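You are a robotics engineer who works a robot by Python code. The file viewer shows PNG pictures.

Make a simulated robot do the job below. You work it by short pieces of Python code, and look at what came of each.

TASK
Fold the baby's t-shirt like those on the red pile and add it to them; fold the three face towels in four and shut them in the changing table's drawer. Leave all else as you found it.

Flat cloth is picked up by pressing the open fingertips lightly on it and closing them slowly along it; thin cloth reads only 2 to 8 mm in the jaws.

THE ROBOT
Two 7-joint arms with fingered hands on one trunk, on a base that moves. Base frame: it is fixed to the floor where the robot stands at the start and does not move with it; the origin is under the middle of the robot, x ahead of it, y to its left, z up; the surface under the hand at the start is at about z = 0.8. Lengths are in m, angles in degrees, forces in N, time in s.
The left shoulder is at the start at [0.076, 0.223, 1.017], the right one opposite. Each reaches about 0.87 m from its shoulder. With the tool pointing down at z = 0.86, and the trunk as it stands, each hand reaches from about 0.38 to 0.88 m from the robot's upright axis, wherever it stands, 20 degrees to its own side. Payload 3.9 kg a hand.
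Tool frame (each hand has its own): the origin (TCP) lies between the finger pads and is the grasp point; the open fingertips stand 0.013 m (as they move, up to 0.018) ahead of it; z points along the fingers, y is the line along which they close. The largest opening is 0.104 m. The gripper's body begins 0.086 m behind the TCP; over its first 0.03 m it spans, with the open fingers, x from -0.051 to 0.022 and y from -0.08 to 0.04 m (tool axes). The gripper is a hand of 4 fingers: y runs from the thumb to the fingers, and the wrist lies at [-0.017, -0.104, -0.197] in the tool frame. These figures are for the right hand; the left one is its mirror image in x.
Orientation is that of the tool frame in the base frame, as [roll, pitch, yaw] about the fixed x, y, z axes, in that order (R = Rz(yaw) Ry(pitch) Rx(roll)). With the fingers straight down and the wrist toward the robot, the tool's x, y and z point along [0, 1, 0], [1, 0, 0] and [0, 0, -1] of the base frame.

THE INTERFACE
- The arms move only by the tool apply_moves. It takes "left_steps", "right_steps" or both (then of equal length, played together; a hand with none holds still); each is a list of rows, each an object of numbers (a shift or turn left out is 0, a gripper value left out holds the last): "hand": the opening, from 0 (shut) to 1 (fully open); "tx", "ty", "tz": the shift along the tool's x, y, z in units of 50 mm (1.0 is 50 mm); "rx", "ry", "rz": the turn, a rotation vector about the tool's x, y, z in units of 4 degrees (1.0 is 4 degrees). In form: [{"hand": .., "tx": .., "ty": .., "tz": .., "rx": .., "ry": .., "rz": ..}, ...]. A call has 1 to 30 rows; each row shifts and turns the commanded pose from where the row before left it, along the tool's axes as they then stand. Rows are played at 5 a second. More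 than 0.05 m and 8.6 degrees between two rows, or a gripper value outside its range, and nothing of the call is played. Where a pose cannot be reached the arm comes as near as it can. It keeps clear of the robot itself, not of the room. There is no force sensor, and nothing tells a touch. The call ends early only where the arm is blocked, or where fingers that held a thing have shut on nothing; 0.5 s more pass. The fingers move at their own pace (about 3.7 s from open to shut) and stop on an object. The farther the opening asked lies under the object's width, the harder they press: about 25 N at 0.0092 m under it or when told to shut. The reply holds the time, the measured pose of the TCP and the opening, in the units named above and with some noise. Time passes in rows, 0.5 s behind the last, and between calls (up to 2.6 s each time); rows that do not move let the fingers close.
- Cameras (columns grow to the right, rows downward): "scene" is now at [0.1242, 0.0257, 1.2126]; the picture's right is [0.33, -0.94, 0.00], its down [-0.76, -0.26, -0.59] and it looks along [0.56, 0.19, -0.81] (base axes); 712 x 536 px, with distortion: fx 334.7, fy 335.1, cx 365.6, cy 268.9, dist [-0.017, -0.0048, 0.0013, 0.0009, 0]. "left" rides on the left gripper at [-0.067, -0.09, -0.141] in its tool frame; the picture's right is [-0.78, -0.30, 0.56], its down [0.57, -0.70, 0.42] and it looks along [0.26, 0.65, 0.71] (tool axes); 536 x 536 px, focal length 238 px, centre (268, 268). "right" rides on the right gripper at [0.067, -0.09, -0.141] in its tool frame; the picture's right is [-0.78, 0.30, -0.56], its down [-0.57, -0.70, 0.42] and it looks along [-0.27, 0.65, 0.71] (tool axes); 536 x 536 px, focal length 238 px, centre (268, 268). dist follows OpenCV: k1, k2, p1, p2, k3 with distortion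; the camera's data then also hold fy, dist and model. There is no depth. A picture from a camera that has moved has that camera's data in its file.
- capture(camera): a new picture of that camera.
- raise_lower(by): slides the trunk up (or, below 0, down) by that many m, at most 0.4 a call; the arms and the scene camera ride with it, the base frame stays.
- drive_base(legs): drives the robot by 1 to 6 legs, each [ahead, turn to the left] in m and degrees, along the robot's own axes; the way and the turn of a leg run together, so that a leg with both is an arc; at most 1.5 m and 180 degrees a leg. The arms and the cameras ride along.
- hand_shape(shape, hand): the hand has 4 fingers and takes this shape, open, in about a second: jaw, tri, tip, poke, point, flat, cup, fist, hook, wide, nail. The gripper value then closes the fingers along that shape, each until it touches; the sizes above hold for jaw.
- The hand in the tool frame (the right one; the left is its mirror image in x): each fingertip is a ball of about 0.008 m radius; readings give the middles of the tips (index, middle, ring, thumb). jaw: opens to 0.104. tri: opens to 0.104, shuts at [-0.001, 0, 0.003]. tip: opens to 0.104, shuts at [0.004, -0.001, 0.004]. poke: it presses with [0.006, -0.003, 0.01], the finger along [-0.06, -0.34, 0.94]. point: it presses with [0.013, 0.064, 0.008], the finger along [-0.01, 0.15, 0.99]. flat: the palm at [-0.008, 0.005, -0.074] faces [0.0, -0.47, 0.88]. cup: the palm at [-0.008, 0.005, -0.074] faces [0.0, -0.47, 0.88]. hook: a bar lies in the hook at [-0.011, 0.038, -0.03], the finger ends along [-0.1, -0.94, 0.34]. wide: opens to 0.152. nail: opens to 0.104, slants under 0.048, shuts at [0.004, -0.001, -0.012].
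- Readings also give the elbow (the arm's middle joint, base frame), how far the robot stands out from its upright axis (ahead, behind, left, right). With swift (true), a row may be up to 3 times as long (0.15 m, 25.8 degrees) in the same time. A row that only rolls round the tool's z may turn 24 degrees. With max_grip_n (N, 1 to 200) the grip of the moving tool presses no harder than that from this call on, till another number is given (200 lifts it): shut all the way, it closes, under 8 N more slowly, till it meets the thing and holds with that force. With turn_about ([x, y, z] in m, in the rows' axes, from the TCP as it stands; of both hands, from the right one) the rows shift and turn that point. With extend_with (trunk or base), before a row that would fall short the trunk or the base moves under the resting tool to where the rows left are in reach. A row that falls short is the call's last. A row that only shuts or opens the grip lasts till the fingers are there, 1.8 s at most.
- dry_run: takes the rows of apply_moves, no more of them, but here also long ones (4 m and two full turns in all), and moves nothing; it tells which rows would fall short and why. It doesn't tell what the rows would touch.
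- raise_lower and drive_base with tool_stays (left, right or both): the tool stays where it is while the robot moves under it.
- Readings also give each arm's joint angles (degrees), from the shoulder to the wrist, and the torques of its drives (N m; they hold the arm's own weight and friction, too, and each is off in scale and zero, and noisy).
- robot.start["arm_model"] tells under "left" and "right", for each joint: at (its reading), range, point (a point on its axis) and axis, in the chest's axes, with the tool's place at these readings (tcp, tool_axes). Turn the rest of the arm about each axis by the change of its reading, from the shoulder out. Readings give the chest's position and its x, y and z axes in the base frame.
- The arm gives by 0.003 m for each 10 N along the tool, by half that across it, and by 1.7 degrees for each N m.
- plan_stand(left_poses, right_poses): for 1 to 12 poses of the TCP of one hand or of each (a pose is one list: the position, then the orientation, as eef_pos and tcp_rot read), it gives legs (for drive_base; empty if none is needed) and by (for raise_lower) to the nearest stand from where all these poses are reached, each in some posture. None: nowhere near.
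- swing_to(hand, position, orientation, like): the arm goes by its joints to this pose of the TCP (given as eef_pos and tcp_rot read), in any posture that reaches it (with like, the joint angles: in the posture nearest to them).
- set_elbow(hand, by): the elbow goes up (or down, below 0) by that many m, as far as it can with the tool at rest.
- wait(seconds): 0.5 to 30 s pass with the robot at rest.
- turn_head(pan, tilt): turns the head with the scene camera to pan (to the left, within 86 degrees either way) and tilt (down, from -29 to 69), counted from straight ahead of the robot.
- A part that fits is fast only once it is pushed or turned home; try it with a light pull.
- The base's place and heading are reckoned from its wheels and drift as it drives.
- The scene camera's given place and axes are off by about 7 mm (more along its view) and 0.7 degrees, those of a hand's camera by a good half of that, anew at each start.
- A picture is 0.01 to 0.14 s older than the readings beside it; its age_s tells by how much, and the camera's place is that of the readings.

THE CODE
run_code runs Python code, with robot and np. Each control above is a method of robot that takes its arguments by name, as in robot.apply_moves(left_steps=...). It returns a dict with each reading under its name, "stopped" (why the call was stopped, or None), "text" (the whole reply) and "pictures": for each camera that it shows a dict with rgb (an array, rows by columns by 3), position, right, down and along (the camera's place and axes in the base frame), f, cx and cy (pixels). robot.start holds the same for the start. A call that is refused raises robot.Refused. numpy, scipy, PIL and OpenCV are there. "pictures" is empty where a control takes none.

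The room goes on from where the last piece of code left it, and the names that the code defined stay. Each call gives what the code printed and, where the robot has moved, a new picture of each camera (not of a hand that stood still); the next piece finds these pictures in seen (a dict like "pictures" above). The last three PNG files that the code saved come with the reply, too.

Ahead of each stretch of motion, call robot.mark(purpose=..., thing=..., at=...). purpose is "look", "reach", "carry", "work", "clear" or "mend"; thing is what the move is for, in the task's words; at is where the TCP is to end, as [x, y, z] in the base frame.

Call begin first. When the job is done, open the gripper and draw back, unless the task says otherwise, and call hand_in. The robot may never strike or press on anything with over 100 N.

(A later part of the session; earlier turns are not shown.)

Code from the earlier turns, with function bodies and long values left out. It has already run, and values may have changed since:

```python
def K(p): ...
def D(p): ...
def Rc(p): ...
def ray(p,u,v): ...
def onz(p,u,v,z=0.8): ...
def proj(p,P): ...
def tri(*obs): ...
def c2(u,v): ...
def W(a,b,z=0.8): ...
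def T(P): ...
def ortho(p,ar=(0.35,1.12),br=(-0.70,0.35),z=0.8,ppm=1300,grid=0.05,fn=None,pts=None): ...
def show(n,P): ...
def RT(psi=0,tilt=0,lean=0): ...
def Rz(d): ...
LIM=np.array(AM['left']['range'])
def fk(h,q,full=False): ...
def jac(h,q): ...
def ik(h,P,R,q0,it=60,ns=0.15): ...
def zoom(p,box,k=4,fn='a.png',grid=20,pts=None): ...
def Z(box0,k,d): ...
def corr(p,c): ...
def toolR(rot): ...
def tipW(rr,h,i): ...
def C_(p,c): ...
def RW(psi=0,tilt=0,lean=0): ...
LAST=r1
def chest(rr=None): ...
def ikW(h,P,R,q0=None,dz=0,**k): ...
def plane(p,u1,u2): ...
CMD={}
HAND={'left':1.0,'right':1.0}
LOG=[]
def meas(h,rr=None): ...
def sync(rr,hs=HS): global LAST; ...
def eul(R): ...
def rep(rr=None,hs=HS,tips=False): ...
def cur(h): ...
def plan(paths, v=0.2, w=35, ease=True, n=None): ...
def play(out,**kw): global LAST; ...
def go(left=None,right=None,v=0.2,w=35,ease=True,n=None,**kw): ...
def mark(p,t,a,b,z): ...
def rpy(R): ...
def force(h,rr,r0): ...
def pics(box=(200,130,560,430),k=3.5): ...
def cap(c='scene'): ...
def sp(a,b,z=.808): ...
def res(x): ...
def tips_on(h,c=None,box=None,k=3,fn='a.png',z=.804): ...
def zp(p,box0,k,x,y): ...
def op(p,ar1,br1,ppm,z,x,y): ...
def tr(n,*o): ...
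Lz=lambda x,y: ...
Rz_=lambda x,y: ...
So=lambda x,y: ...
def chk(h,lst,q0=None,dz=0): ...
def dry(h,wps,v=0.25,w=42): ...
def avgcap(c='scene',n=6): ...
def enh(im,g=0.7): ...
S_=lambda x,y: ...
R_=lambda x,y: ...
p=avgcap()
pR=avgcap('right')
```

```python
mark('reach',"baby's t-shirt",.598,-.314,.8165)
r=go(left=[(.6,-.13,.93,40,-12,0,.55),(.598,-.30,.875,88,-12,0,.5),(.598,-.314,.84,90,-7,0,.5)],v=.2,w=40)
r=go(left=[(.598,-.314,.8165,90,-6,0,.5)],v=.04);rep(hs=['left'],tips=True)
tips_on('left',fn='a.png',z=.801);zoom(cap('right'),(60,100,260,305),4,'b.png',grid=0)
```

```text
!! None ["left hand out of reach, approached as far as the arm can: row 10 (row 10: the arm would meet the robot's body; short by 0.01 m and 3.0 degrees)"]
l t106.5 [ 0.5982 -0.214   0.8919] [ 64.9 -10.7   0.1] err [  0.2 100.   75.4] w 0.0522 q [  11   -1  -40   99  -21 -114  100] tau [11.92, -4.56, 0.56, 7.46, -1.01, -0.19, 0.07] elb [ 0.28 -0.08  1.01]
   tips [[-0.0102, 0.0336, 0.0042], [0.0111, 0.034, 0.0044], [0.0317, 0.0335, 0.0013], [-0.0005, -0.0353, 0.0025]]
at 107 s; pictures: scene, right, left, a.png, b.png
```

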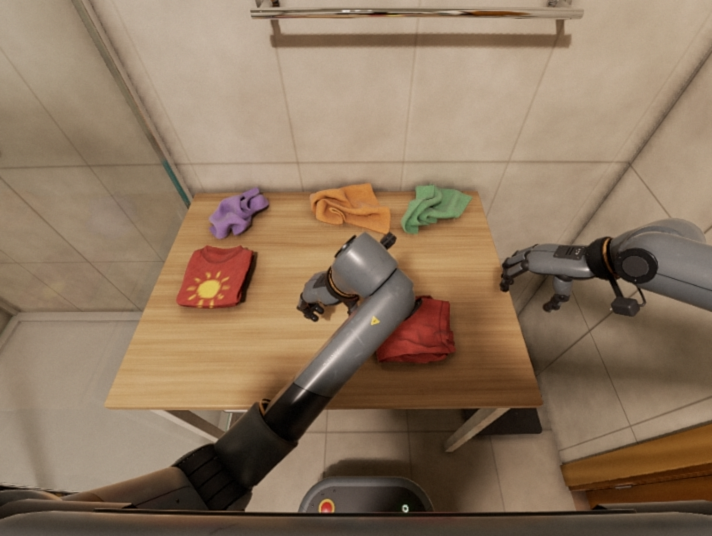

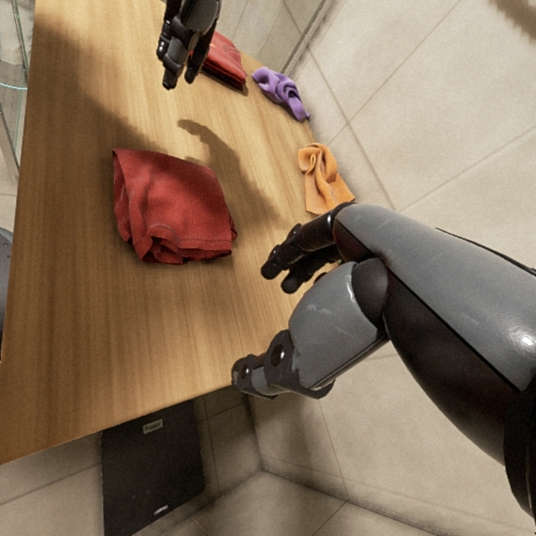

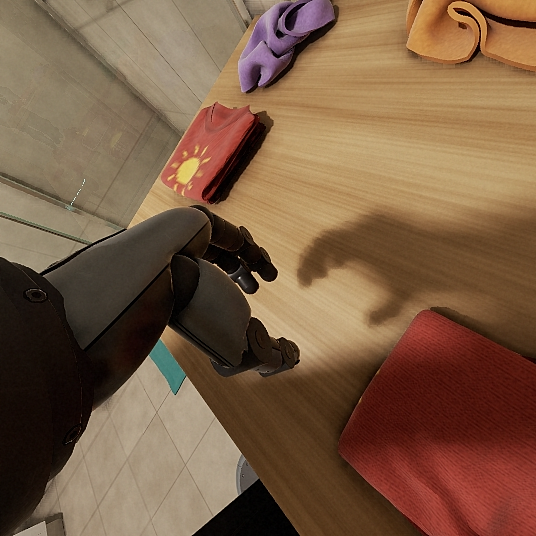

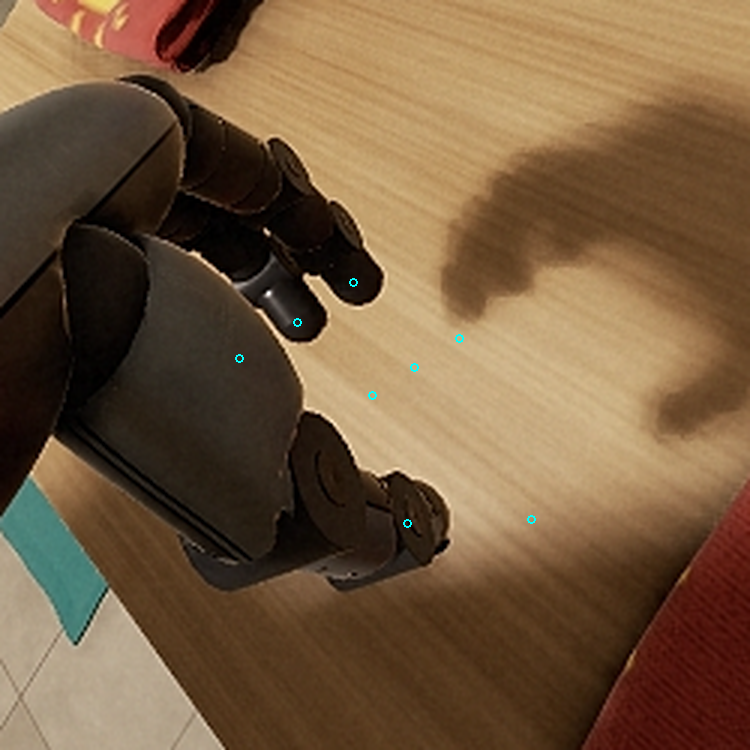

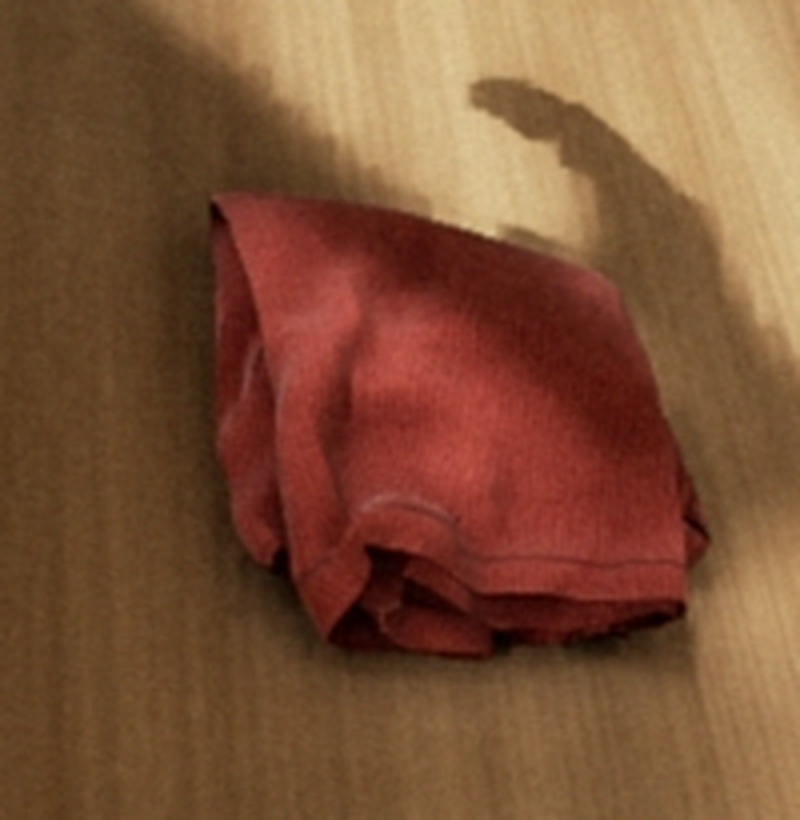

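```python
sync(LAST,['left'])
def play(out,check=True,**kw):
    global LAST
    N=len(next(iter(out.values()))[0]);k=int(np.ceil(N/30));sz=int(np.ceil(N/k))
    for i in range(0,N,sz):
        st={h+'_steps':o[0][i:i+sz] for h,o in out.items()}
        if check:
            d=robot.dry_run(**st)
            if 'every row is in reach' not in d['text']: print(d['text'][:700]);raise RuntimeError('dry run fails at chunk %d'%i)
        rr=robot.apply_moves(**st,**kw);LAST=rr;LOG.append(rr)
        for h,o in out.items():
            j=min(N,i+sz)-1;CMD[h]=o[1][j];HAND[h]=o[0][j]['hand']
        if rr['stopped'] or 'short by' in rr['text'] or 'out of reach' in rr['text']:
            print('!!',rr['stopped'],[l for l in rr['text'].split('\n') if 'short' in l or 'reach' in l]);rep(rr,list(out));sync(rr,list(out));raise RuntimeError('stopped')
    return rr
def scan(h,w_,dz=0,n=60):
    rs=np.random.RandomState(0);out=[]
    for i in range(n):
        q0=rs.uniform(LIM[:,0],LIM[:,1])*0.8;q0[3]=90;q,e,m,pts=ikW(h,W(*w_[:3]),RW(*w_[3:6]),q0,dz=dz,ns=0.0,it=40)
        if e<1e-3: out.append((round(pts[3][1],2),q.round(0),round(m),pts[3].round(2)))
    out.sort(key=lambda t:t[0]);last=None
    for o in out:
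        k=(round(o[0]/0.03),np.sign(o[1][5]))
        if k!=last: print('  ',o[1:]);last=k
for dz in(0,.06):
    print(dz);scan('left',(.598,-.314,.8165,90,-6,0),dz)
```

```text
0
   (array([ 19., -23., -18.,  72., 137., 110., -68.]), 0, array([ 0.31, -0.18,  1.04]))
   (array([  22.,  -20.,  -39.,   59.,  -21., -111.,  136.]), 3, array([ 0.32, -0.17,  1.05]))
   (array([  86.,    1., -117.,   54.,  -82.,   80.,  -20.]), 24, array([ 0.5 , -0.15,  1.24]))
   (array([  28.,  -11.,  -51.,   64.,   -1., -114.,  146.]), 1, array([ 0.35, -0.14,  1.05]))
   (array([ 29., -10., -32.,  68., 164., 115., -54.]), 0, array([ 0.36, -0.13,  1.05]))
   (array([  37.,   -3.,  -63.,   69.,   19., -115.,  157.]), 0, array([ 0.39, -0.11,  1.06]))
   (array([  43.,    1.,  -51.,   62., -164.,  112.,  -38.]), 0, array([ 0.42, -0.1 ,  1.08]))
   (array([  39.,   -1.,  -66.,   70.,   23., -114.,  159.]), 1, array([ 0.4 , -0.1 ,  1.06]))
   (array([  45.,    1.,  -53.,   61., -161.,  111.,  -37.]), 3, array([ 0.43, -0.1 ,  1.09]))
0.06
   (array([  77.,   -6., -122.,   39.,  -83.,   77.,  -25.]), 17, array([ 0.47, -0.17,  1.25]))
   (array([  26.,  -19.,  -43.,   47.,  -13., -102.,  143.]), 4, array([ 0.33, -0.17,  1.11]))
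   (array([  29.,  -14.,  -52.,   50.,   -2., -103.,  147.]), 9, array([ 0.35, -0.16,  1.11]))
   (array([ 31., -12., -31.,  54., 164., 104., -51.]), 0, array([ 0.36, -0.14,  1.11]))
   (array([  37.,   -6.,  -68.,   55.,   21., -104.,  157.]), 11, array([ 0.38, -0.13,  1.12]))
   (array([  48.,   -2.,  -61.,   46., -155.,   99.,  -35.]), 9, array([ 0.43, -0.12,  1.16]))
at 107 s; pictures: none, as the robot has not moved
```

```python
mark('reach',"baby's t-shirt",.598,-.314,.8165)
r=robot.raise_lower(by=0.07);sync(r);rep()
r=go(left=[(.598,-.26,.895,70,-16,0,.5),(.598,-.308,.85,86,-12,0,.5),(.598,-.314,.832,90,-8,0,.5)],v=.15,w=35)
r=go(left=[(.598,-.314,.8168,90,-6,0,.5)],v=.04);rep(hs=['left'],tips=True)
tips_on('left',fn='a.png',z=.801);zoom(cap('right'),(40,100,260,330),4,'b.png',grid=0)
```

```text
l t107.9 [ 0.5976 -0.2142  0.9615] [ 64.9 -10.8   0.2] err [0. 0. 0.] w 0.0522 q [  11   -1  -40   99  -21 -114  100] tau [11.95, -5.34, 1.79, 7.07, -1.05, -0.23, 0.05] elb [ 0.28 -0.08  1.08]
r t107.9 [ 0.6004 -0.5806  1.0223] [50.2 -0.1 -0.1] err [0. 0. 0.] w 0.0633 q [ 11  94 -34 124  96 -33 -24] tau [10.4, 8.7, 12.95, 1.33, -0.67, 0.48, 0.13] elb [ 0.25 -0.78  1.37]
left hand would fall short: row 6 (row 6: the arm would meet the robot's body; short by 0.012 m and 3.0 degrees; another posture of the arm reaches the last pose; with extend_with the robot looks for a place from which the rows are in reach)
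left fingertips at the last pose, as now bent (base frame): [[0.665, -0.083, 0.824], [0.645, -0.089, 0.824], [0.625, -0.095, 0.827], [0.676, -0.15, 0.835]]
Traceback (most recent call last):
  File "code41", line 4, in <module>
    r=go(left=[(.598,-.26,.895,70,-16,0,.5),(.598,-.308,.85,86,-12,0,.5),(.598,-.314,.832,90,-8,0,.5)],v=.15,w=35)
  File "code11", line 63, in go
    return play(plan({h:p for h,p in(('left',left),('right',right)) if p},v,w,ease,n),**kw)
  File "code40", line 10, in play
    if 'every row is in reach' not in d['text']: print(d['text'][:700]);raise RuntimeError('dry run fails at chunk %d'%i)
                                                                        ^^^^^^^^^^^^^^^^^^^^^^^^^^^^^^^^^^^^^^^^^^^^^^^^^
RuntimeError: dry run fails at chunk 0
at 108 s; pictures: scene, right, left
```

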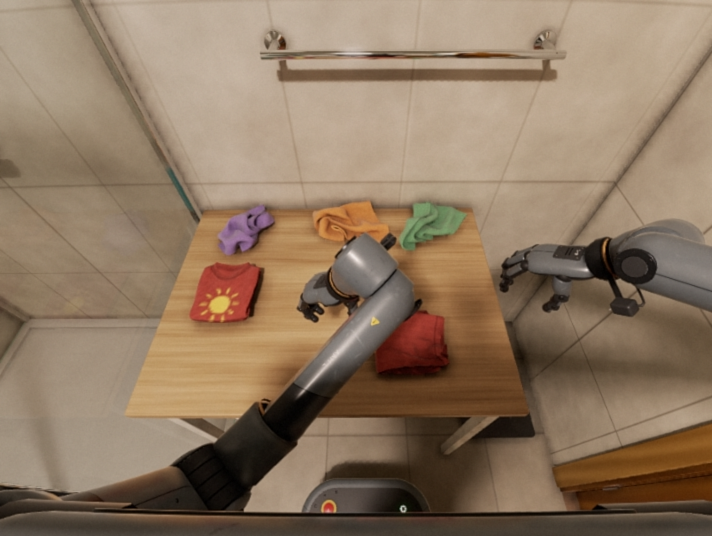

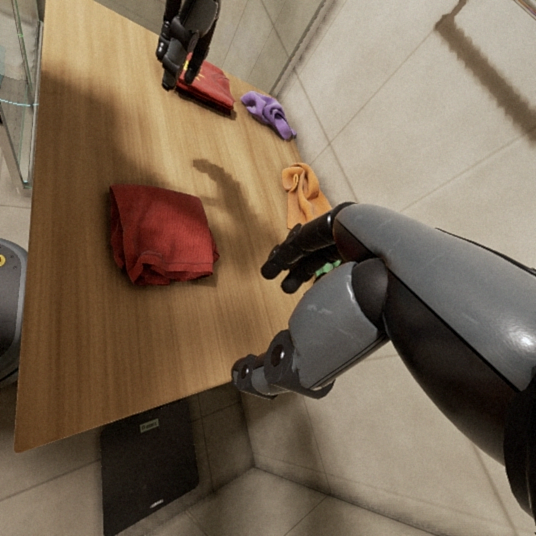

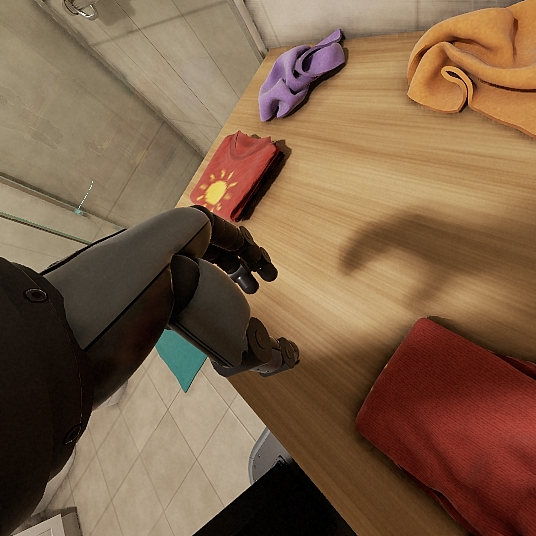

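```python
def dryp(paths,**k):
    out=plan(paths,**k);st={h+'_steps':o[0][:30] for h,o in out.items()};d=robot.dry_run(**st);print(len(next(iter(out.values()))[0]),d['text'].split('\n')[0][:230]);return d
for wps in ([(.598,-.314,.85,75,-20,0),(.598,-.314,.832,88,-12,0),(.598,-.314,.8168,90,-6,0)],
            [(.65,-.26,.90,70,-16,0),(.63,-.308,.86,86,-12,0),(.598,-.314,.84,90,-10,0),(.598,-.314,.8168,90,-6,0)],
            [(.598,-.26,.895,70,-25,0),(.598,-.308,.85,86,-22,0),(.598,-.314,.83,90,-20,0)],
            [(.598,-.26,.895,70,-16,0),(.598,-.308,.85,80,-12,0),(.598,-.314,.8168,80,-6,0)],
            [(.598,-.26,.895,70,-16,8),(.598,-.308,.85,86,-12,10),(.598,-.314,.8168,90,-6,10)],
            [(.598,-.26,.895,70,-16,-8),(.598,-.308,.85,86,-12,-10),(.598,-.314,.8168,90,-6,-10)]):
    dryp({'left':wps},v=.15,w=35);dryp({'left':wps},n=30)
```

```text
10 every row is in reach
30 every row is in reach
9 every row is in reach
30 every row is in reach
7 every row is in reach
30 every row is in reach
8 every row is in reach
30 every row is in reach
8 left hand would fall short: row 7 (row 7: the arm would meet the robot's body; short by 0.009 m and 2.0 degrees; another posture of the arm reaches the last pose; with extend_with the robot looks for a place from which the rows ar
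30 every row is in reach
8 left hand would fall short: row 6 (row 6: the arm would meet the robot's body; short by 0.007 m and 2.0 degrees; another posture of the arm reaches the last pose; with extend_with the robot looks for a place from which the rows ar
30 every row is in reach
at 108 s; pictures: scene
```

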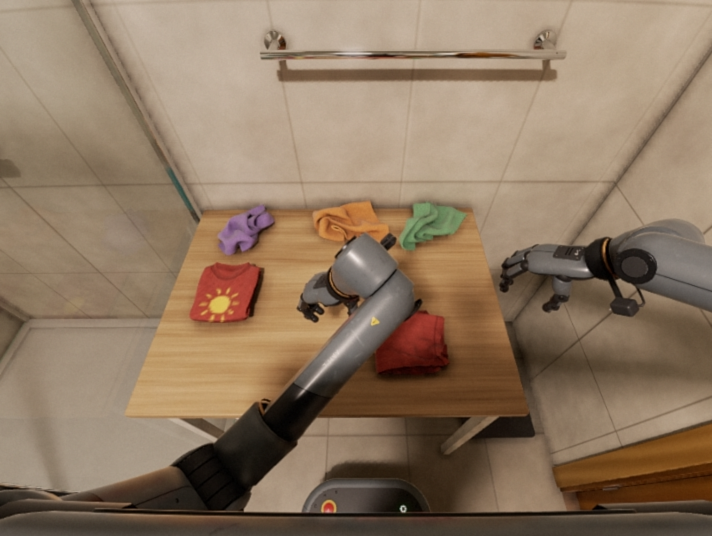

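```python
r=go(left=[(.598,-.308,.865,76,-20,0,.5),(.598,-.314,.835,88,-12,0,.5),(.598,-.314,.8168,90,-6,0,.5)],n=16);rep(hs=['left'],tips=True)
tips_on('left',fn='a.png',z=.801);zoom(cap('right'),(40,100,260,330),4,'b.png',grid=0)
```

```text
l t111.5 [ 0.5983 -0.3153  0.8187] [89.9 -6.3 -0.2] err [ 0.3 -1.3  1.9] w 0.0522 q [  36   -8  -65   52   17 -102  155] tau [13.48, -4.25, 3.35, 4.55, -0.71, -0.33, 0.04] elb [ 0.38 -0.13  1.13]
   tips [[-0.0102, 0.0336, 0.0042], [0.0111, 0.034, 0.0044], [0.0317, 0.0335, 0.0013], [-0.0005, -0.0353, 0.0025]]
at 112 s; pictures: scene, left, a.png, b.png
```

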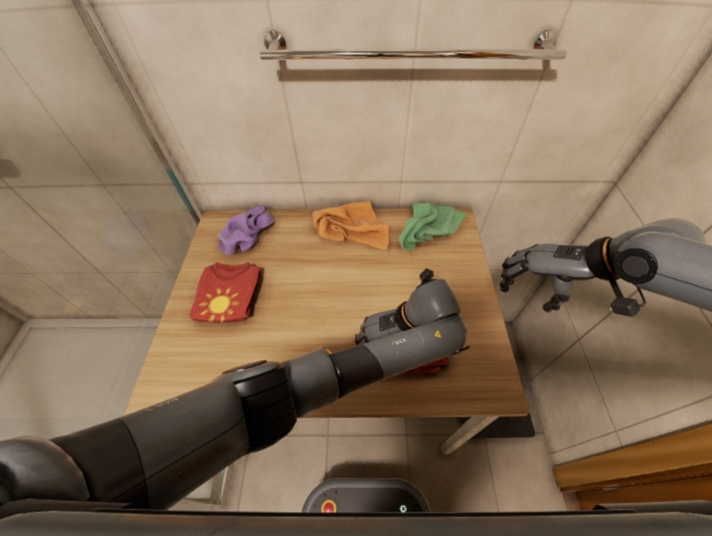

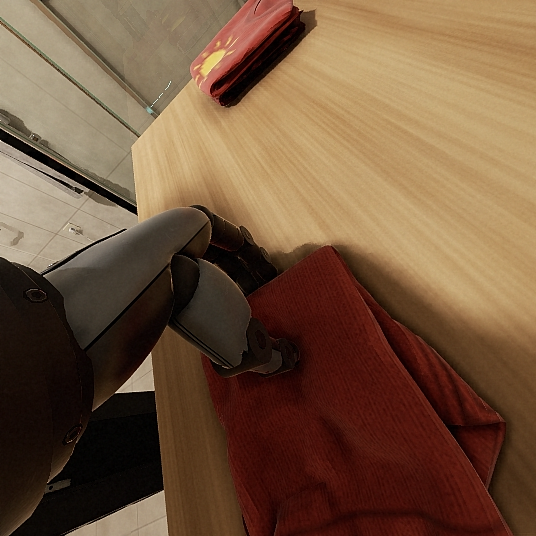

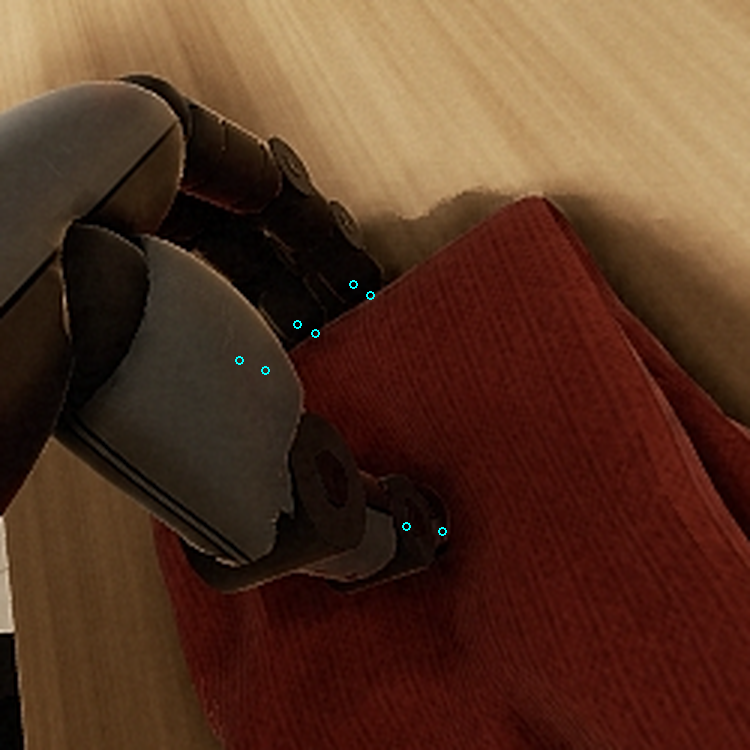

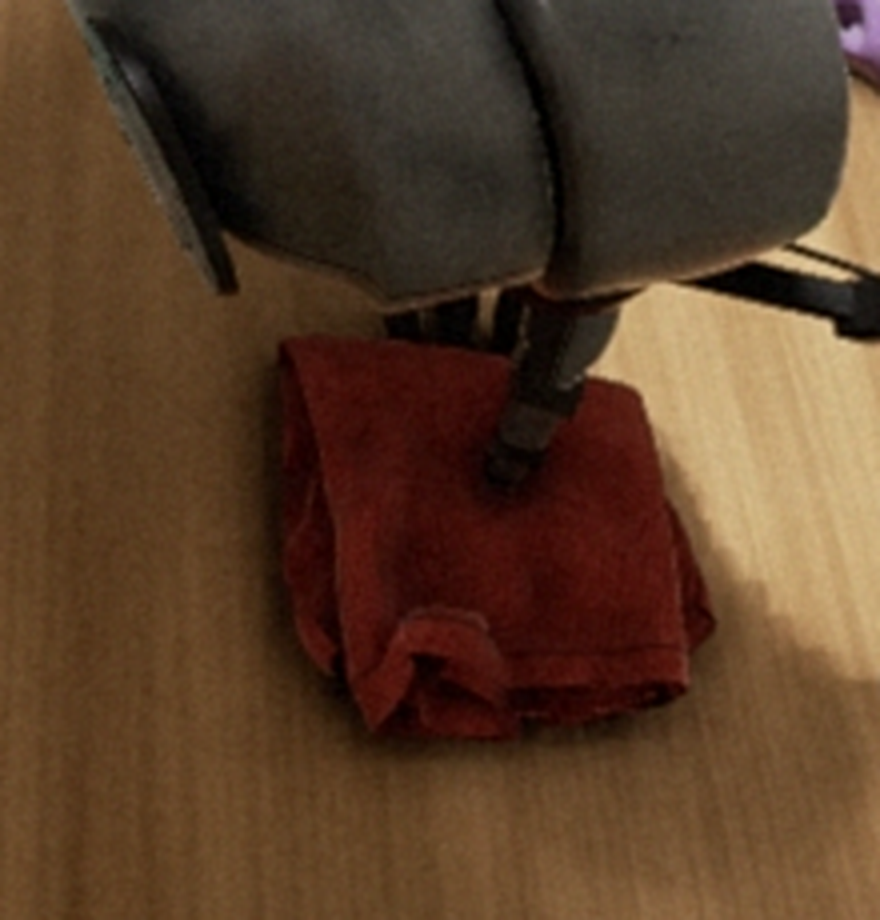

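```python
r=go(left=[(.598,-.334,.8162,90,-14,0,0)],n=11,ease=False,max_grip_n=12);rep(hs=['left'],tips=True)
mark('carry',"baby's t-shirt",.61,-.35,.90)
r=go(left=[(.6,-.342,.85,88,-22,0),(.61,-.35,.90,80,-28,0)],n=9);rep(hs=['left'],tips=True)
enh(zoom(cap('right'),(0,60,260,330),3.6,None,grid=0)).save('b.png');enh(zoom(cap('left'),(150,150,536,536),2.5,None,grid=0)).save('a.png')
```

```text
l t114.3 [ 0.5994 -0.3338  0.819 ] [ 90.3 -14.1  -0.3] err [1.4 0.2 2.8] w 0.0141 q [ 41  -1 -74  61  33 -96 162] tau [13.37, -4.46, 5.38, 4.46, -0.31, 0.07, -0.01] elb [ 0.4  -0.11  1.14]
   tips [[-0.0085, 0.0139, 0.0044], [0.0109, 0.0153, 0.0026], [0.0302, 0.0117, 0.0004], [0.0004, -0.0112, 0.0013]]
l t116.6 [ 0.6109 -0.3505  0.9014] [ 79.9 -28.1  -0.2] err [ 0.9 -0.5  1.4] w 0.0102 q [ 40  11 -65  85  36 -98 152] tau [15.21, -1.86, 8.09, 5.73, -0.89, -0.21, -0.07] elb [ 0.41 -0.05  1.14]
   tips [[-0.0082, 0.0125, 0.0039], [0.0108, 0.012, 0.0032], [0.0299, 0.007, -0.0002], [0.0, -0.0093, 0.0021]]
at 118 s; pictures: scene, left, b.png, a.png
```

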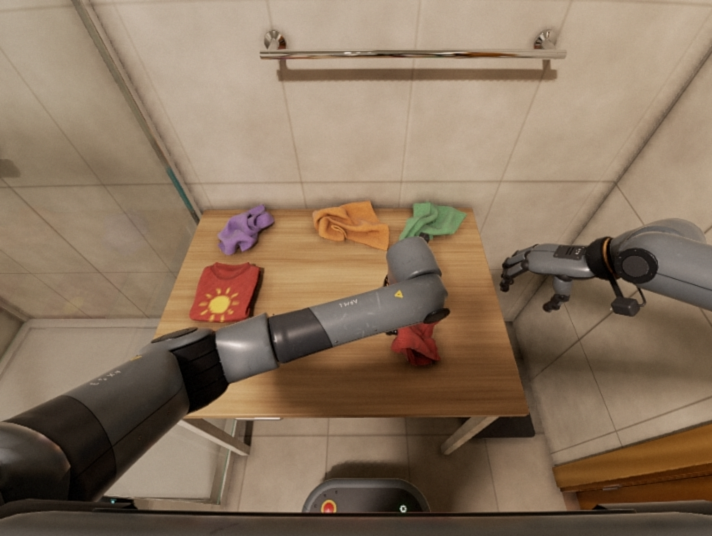

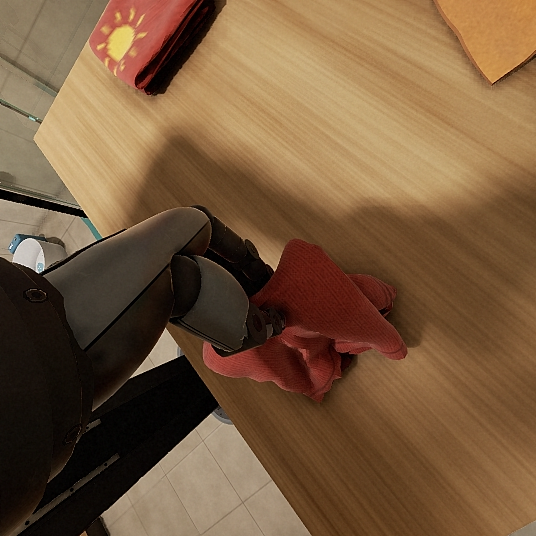

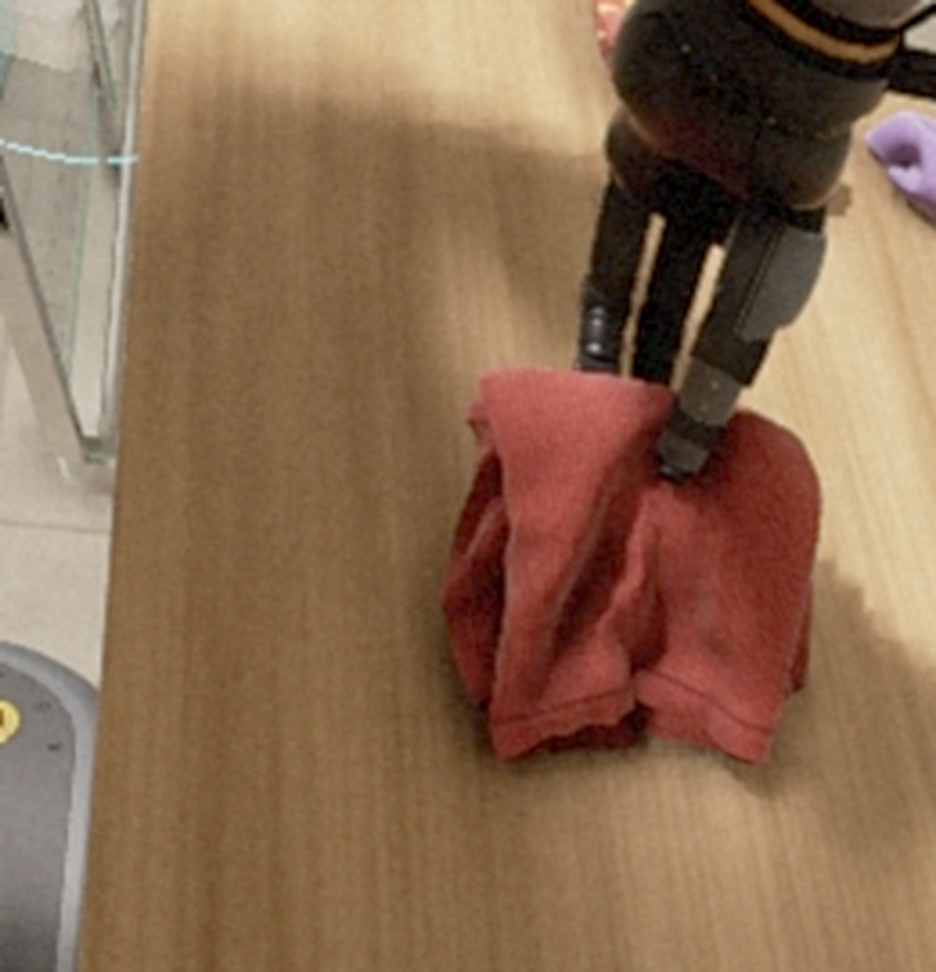

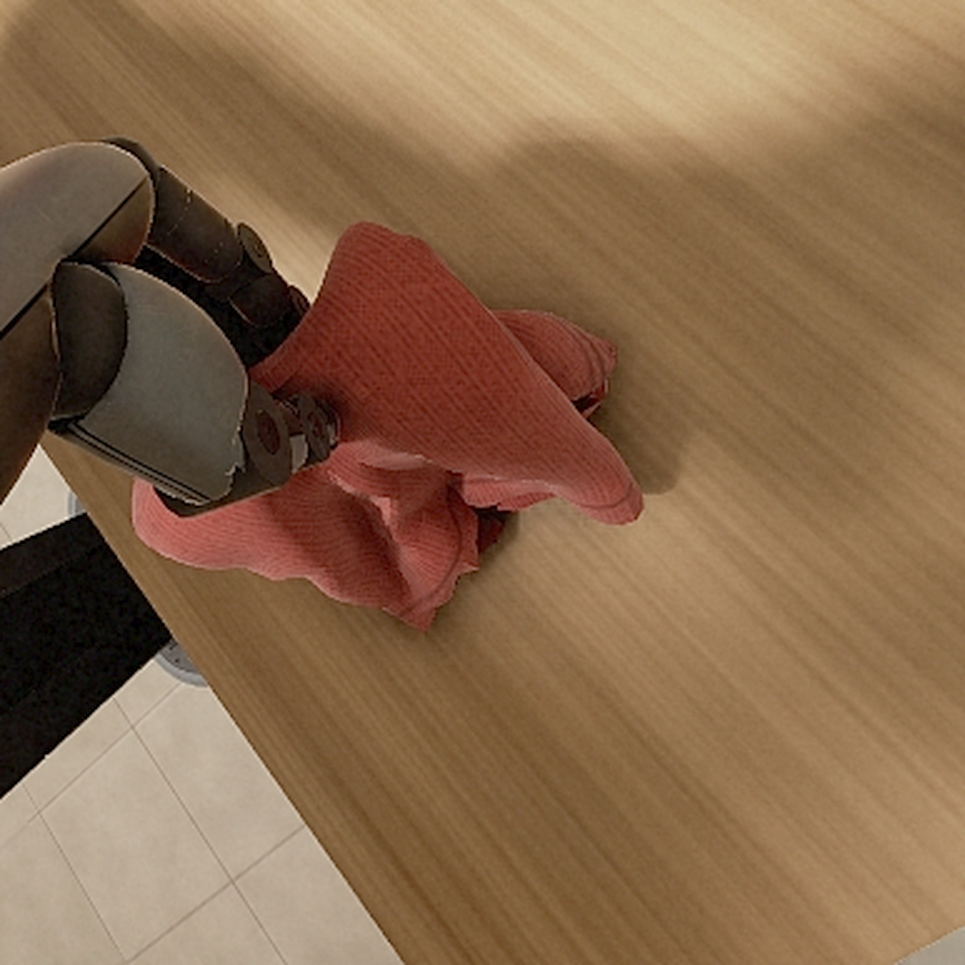

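```python
mark('carry',"baby's t-shirt",.815,.086,1.01)
r=go(left=[(.635,-.33,.965,66,-26,0),(.71,-.19,1.005,35,-14,0),(.79,.02,1.015,8,-3,0),(.815,.086,1.012,0,0,0)],v=.13,w=25);rep(hs=['left'])
pL=cap('left');pR=cap('right');p=cap()
enh(zoom(p,(130,130,330,340),4.5,None,grid=0)).save('a.png');enh(zoom(pR,(100,0,330,160),4,None,grid=0)).save('b.png')
```

```text
l t122.8 [0.8155 0.0867 1.0117] [ 0.1 -0.  -0.3] err [ 0.5  0.7 -0.3] w 0.0099 q [ 45  67 -61  86  53 -41  42] tau [19.73, 7.87, 12.97, 0.68, -0.89, 0.31, 0.07] elb [0.38 0.19 1.29]
at 124 s; pictures: scene, left, a.png, b.png
```

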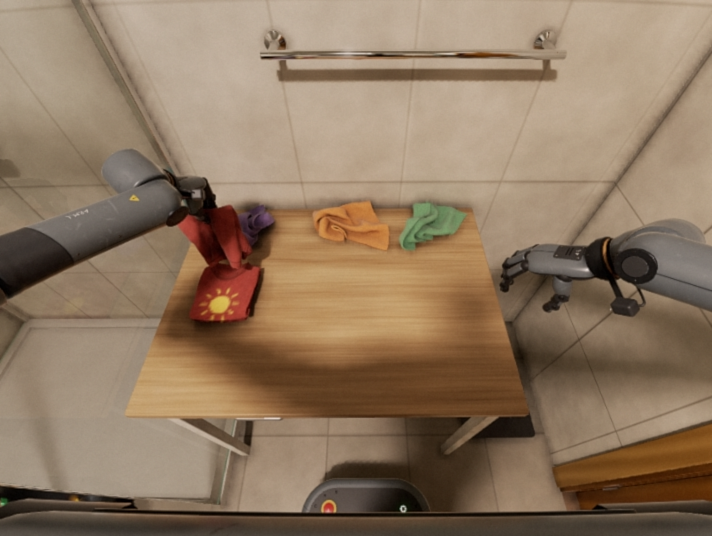

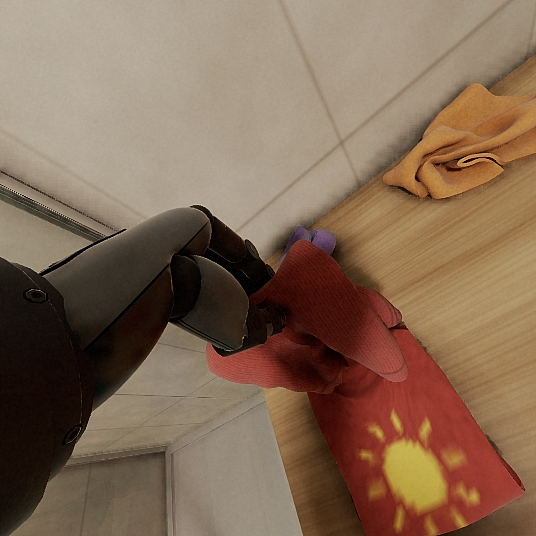

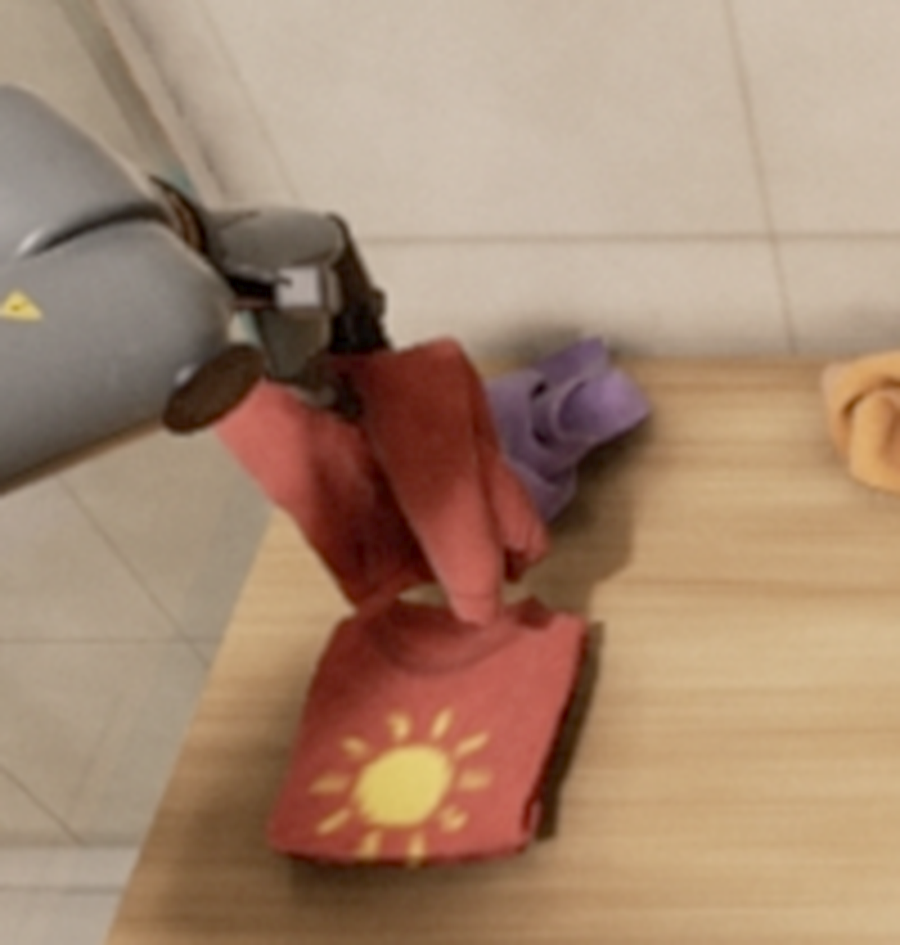

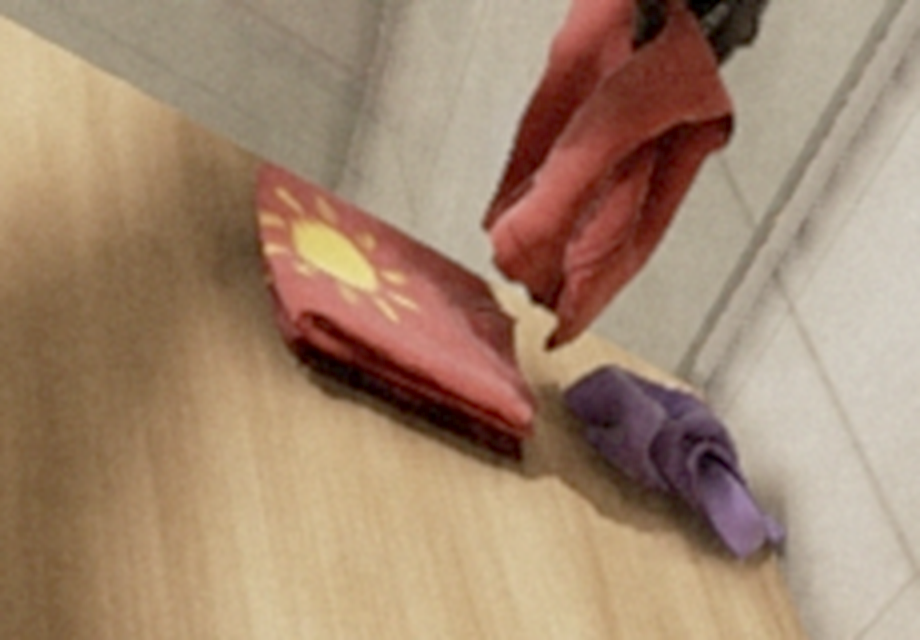

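```python
S_=lambda x,y:zp(p,(130,130),4.5,x,y);R_=lambda x,y:zp(pR,(100,0),4,x,y);Lr=lambda u,v:(pL,u,v)
tr('hem right',S_(480,622),R_(497,255),Lr(401,381))
tr('hem left',S_(357,606),R_(484,225),Lr(331,393))
tr('shoulder right',S_(548,548),R_(600,290),Lr(402,316))
tr('fold right',S_(452,340),R_(732,112),Lr(301,239))
tr('fold left',S_(218,425),Lr(207,358))
mark('carry',"baby's t-shirt",.815,.086,1.01)
r=robot.set_elbow(hand='left',by=-0.17);LAST=r;rep(hs=['left'])
```

```text
hem right [0.7542 0.0394 0.901 ] [0.0016 0.0052 0.0038]
hem left [0.7726 0.1124 0.8854] [0.0064 0.0032 0.005 ]
shoulder right [0.7959 0.005  0.9215] [0.0066 0.0116 0.0052]
fold right [0.8449 0.0361 1.0213] [0.0023 0.0012 0.0015]
fold left [0.8236 0.1723 0.9849] [0.0034 0.0034]
l t126.5 [0.8148 0.0858 1.0109] [ 0.1  0.2 -0.3] err [-0.2 -0.2 -1.1] w 0.0099 q [ 28  17   7  79  16 -71  -1] tau [20.06, 6.15, 2.69, 8.48, -0.61, 0.52, 0.12] elb [0.38 0.03 1.13]
at 127 s; pictures: scene
```

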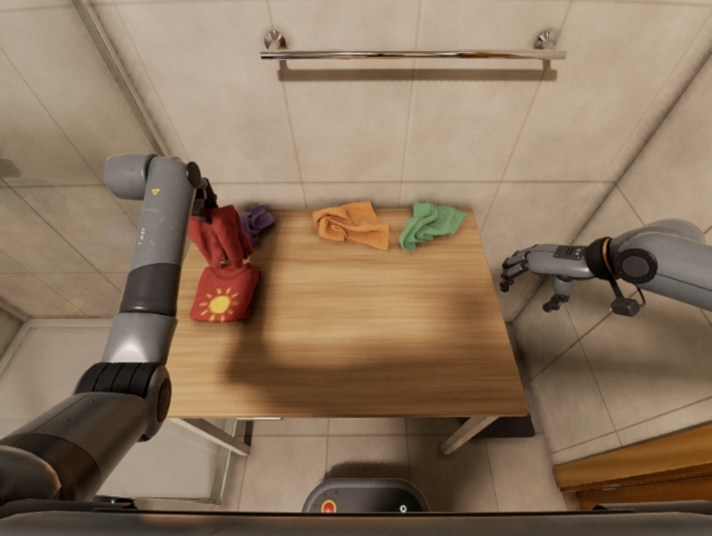

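```python
mark('carry',"baby's t-shirt",.785,.078,.985)
r=go(left=[(.80,.08,1.005,3,25,0),(.785,.078,.985,5,45,0)],v=.08,w=25);rep(hs=['left'])
pL=cap('left');pR=cap('right');p=cap()
enh(zoom(p,(130,160,330,350),4.5,None,grid=0)).save('a.png');enh(zoom(pR,(100,0,330,160),4,None,grid=0)).save('b.png')
```

```text
l t130.0 [0.7843 0.0777 0.9841] [ 5.  45.1 -0.1] err [-0.7 -0.3 -0.9] w 0.0099 q [ 0  7  4 90 -3 -8 11] tau [12.99, 2.9, 2.99, 8.72, -0.69, 0.91, -0.04] elb [ 0.23 -0.01  1.07]
at 130 s; pictures: scene, left, a.png, b.png
```

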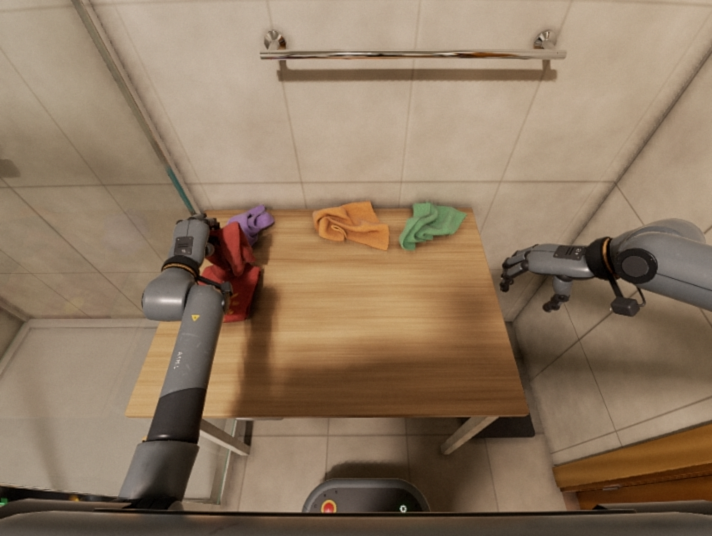

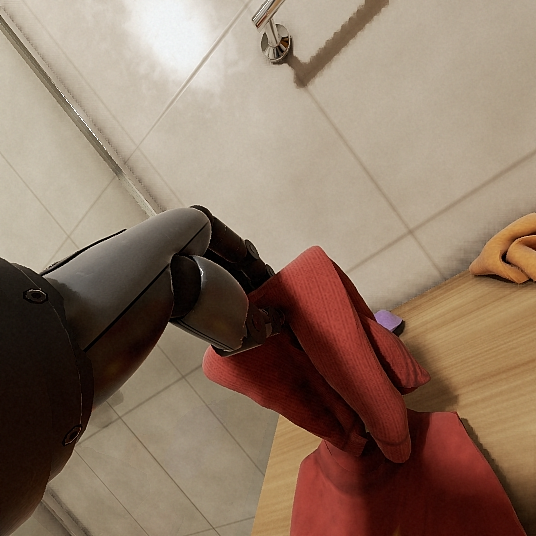

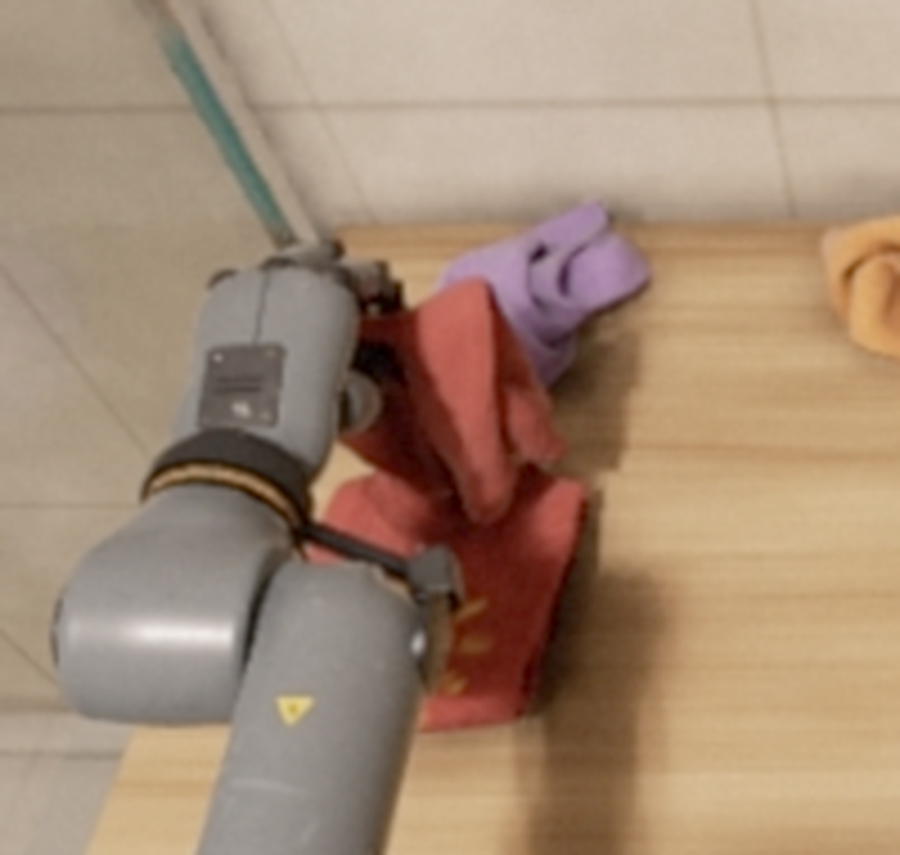

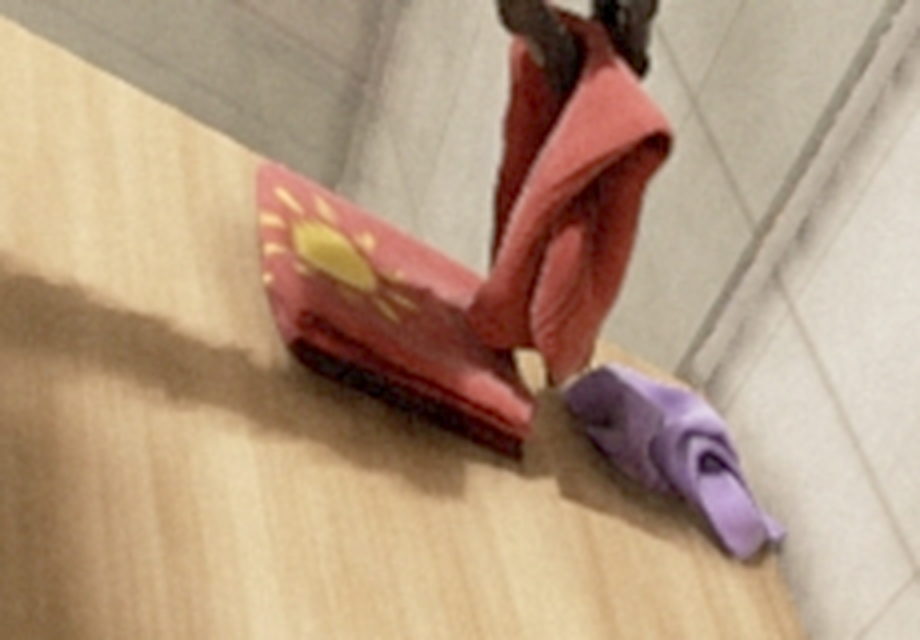

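```python
mark('carry',"baby's t-shirt",.668,.082,.868)
r=go(left=[(.752,.076,.958,5,45,0),(.705,.08,.912,4,45,0),(.668,.082,.868,3,45,0)],v=.07,w=25);rep(hs=['left'])
pL=cap('left');pR=cap('right');p=cap()
enh(zoom(p,(150,190,330,360),5,None,grid=0)).save('a.png');enh(zoom(pR,(120,20,310,160),5,None,grid=0)).save('b.png')
```

```text
l t133.3 [0.6686 0.0812 0.8671] [ 3.6 45.1 -0.3] err [ 0.6 -0.8 -0.9] w 0.0099 q [-16   8   0  84   0  14   9] tau [6.09, 2.73, 2.57, 7.44, -0.51, 0.59, 0.04] elb [ 0.15 -0.01  1.07]
at 135 s; pictures: scene, left, a.png, b.png
```

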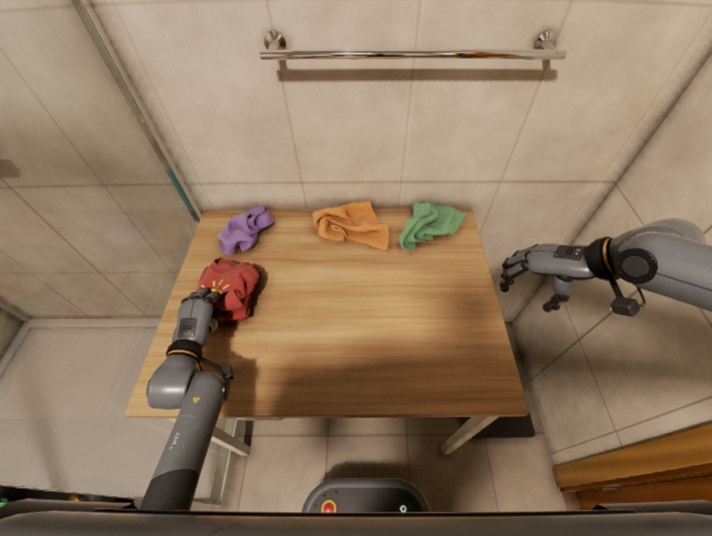

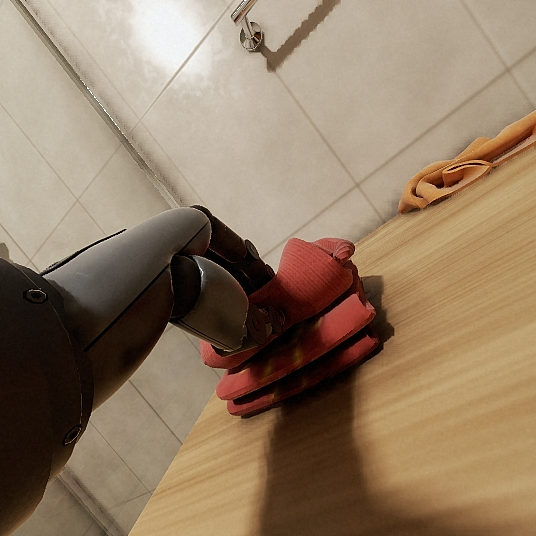

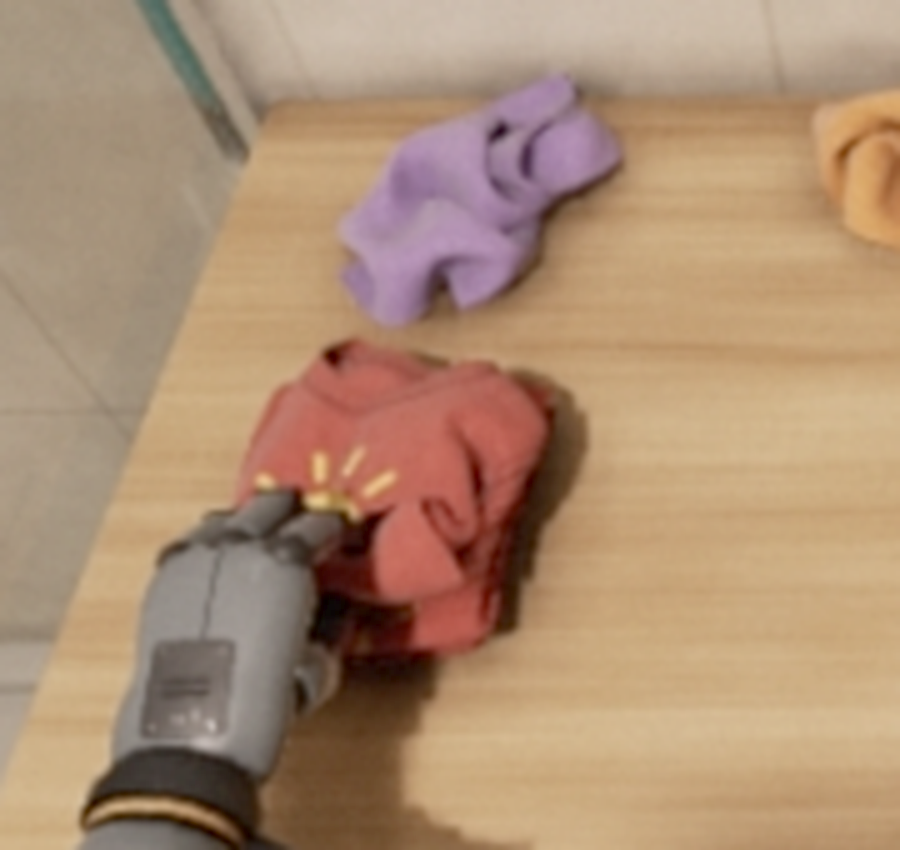

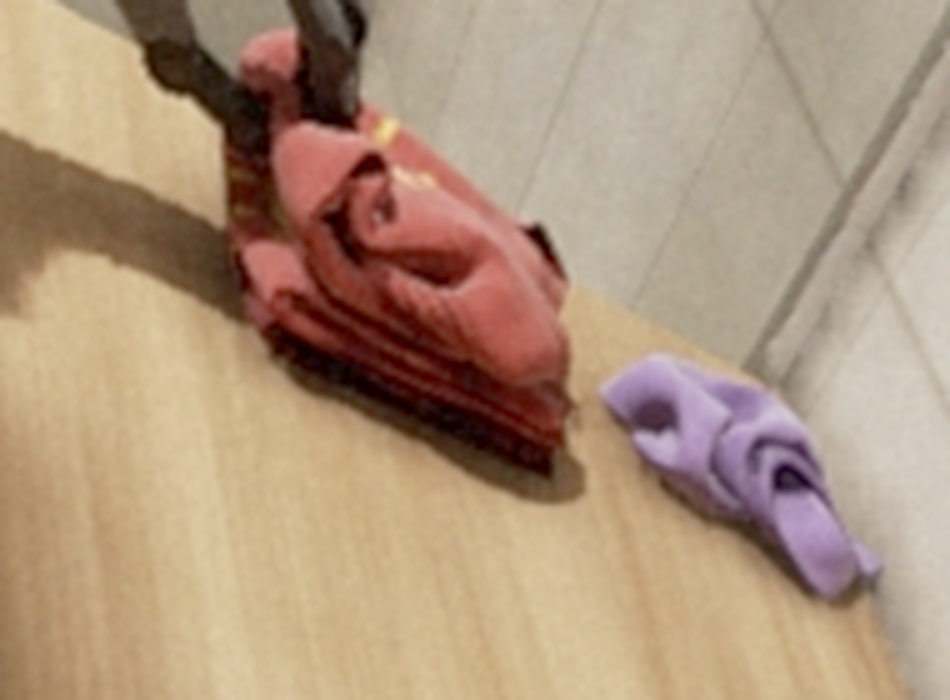

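```python
enh(ortho(p,ar=(.58,.9),br=(-.06,.22),z=.858,ppm=3000,grid=.02,pts=[(.643,.012),(.643,.16),(.805,.012),(.805,.16)]),.8).save('a.png')
enh(zoom(pL,(190,210,410,430),4.5,None,grid=0)).save('b.png')
```

```text
at 135 s; pictures: a.png, b.png
```

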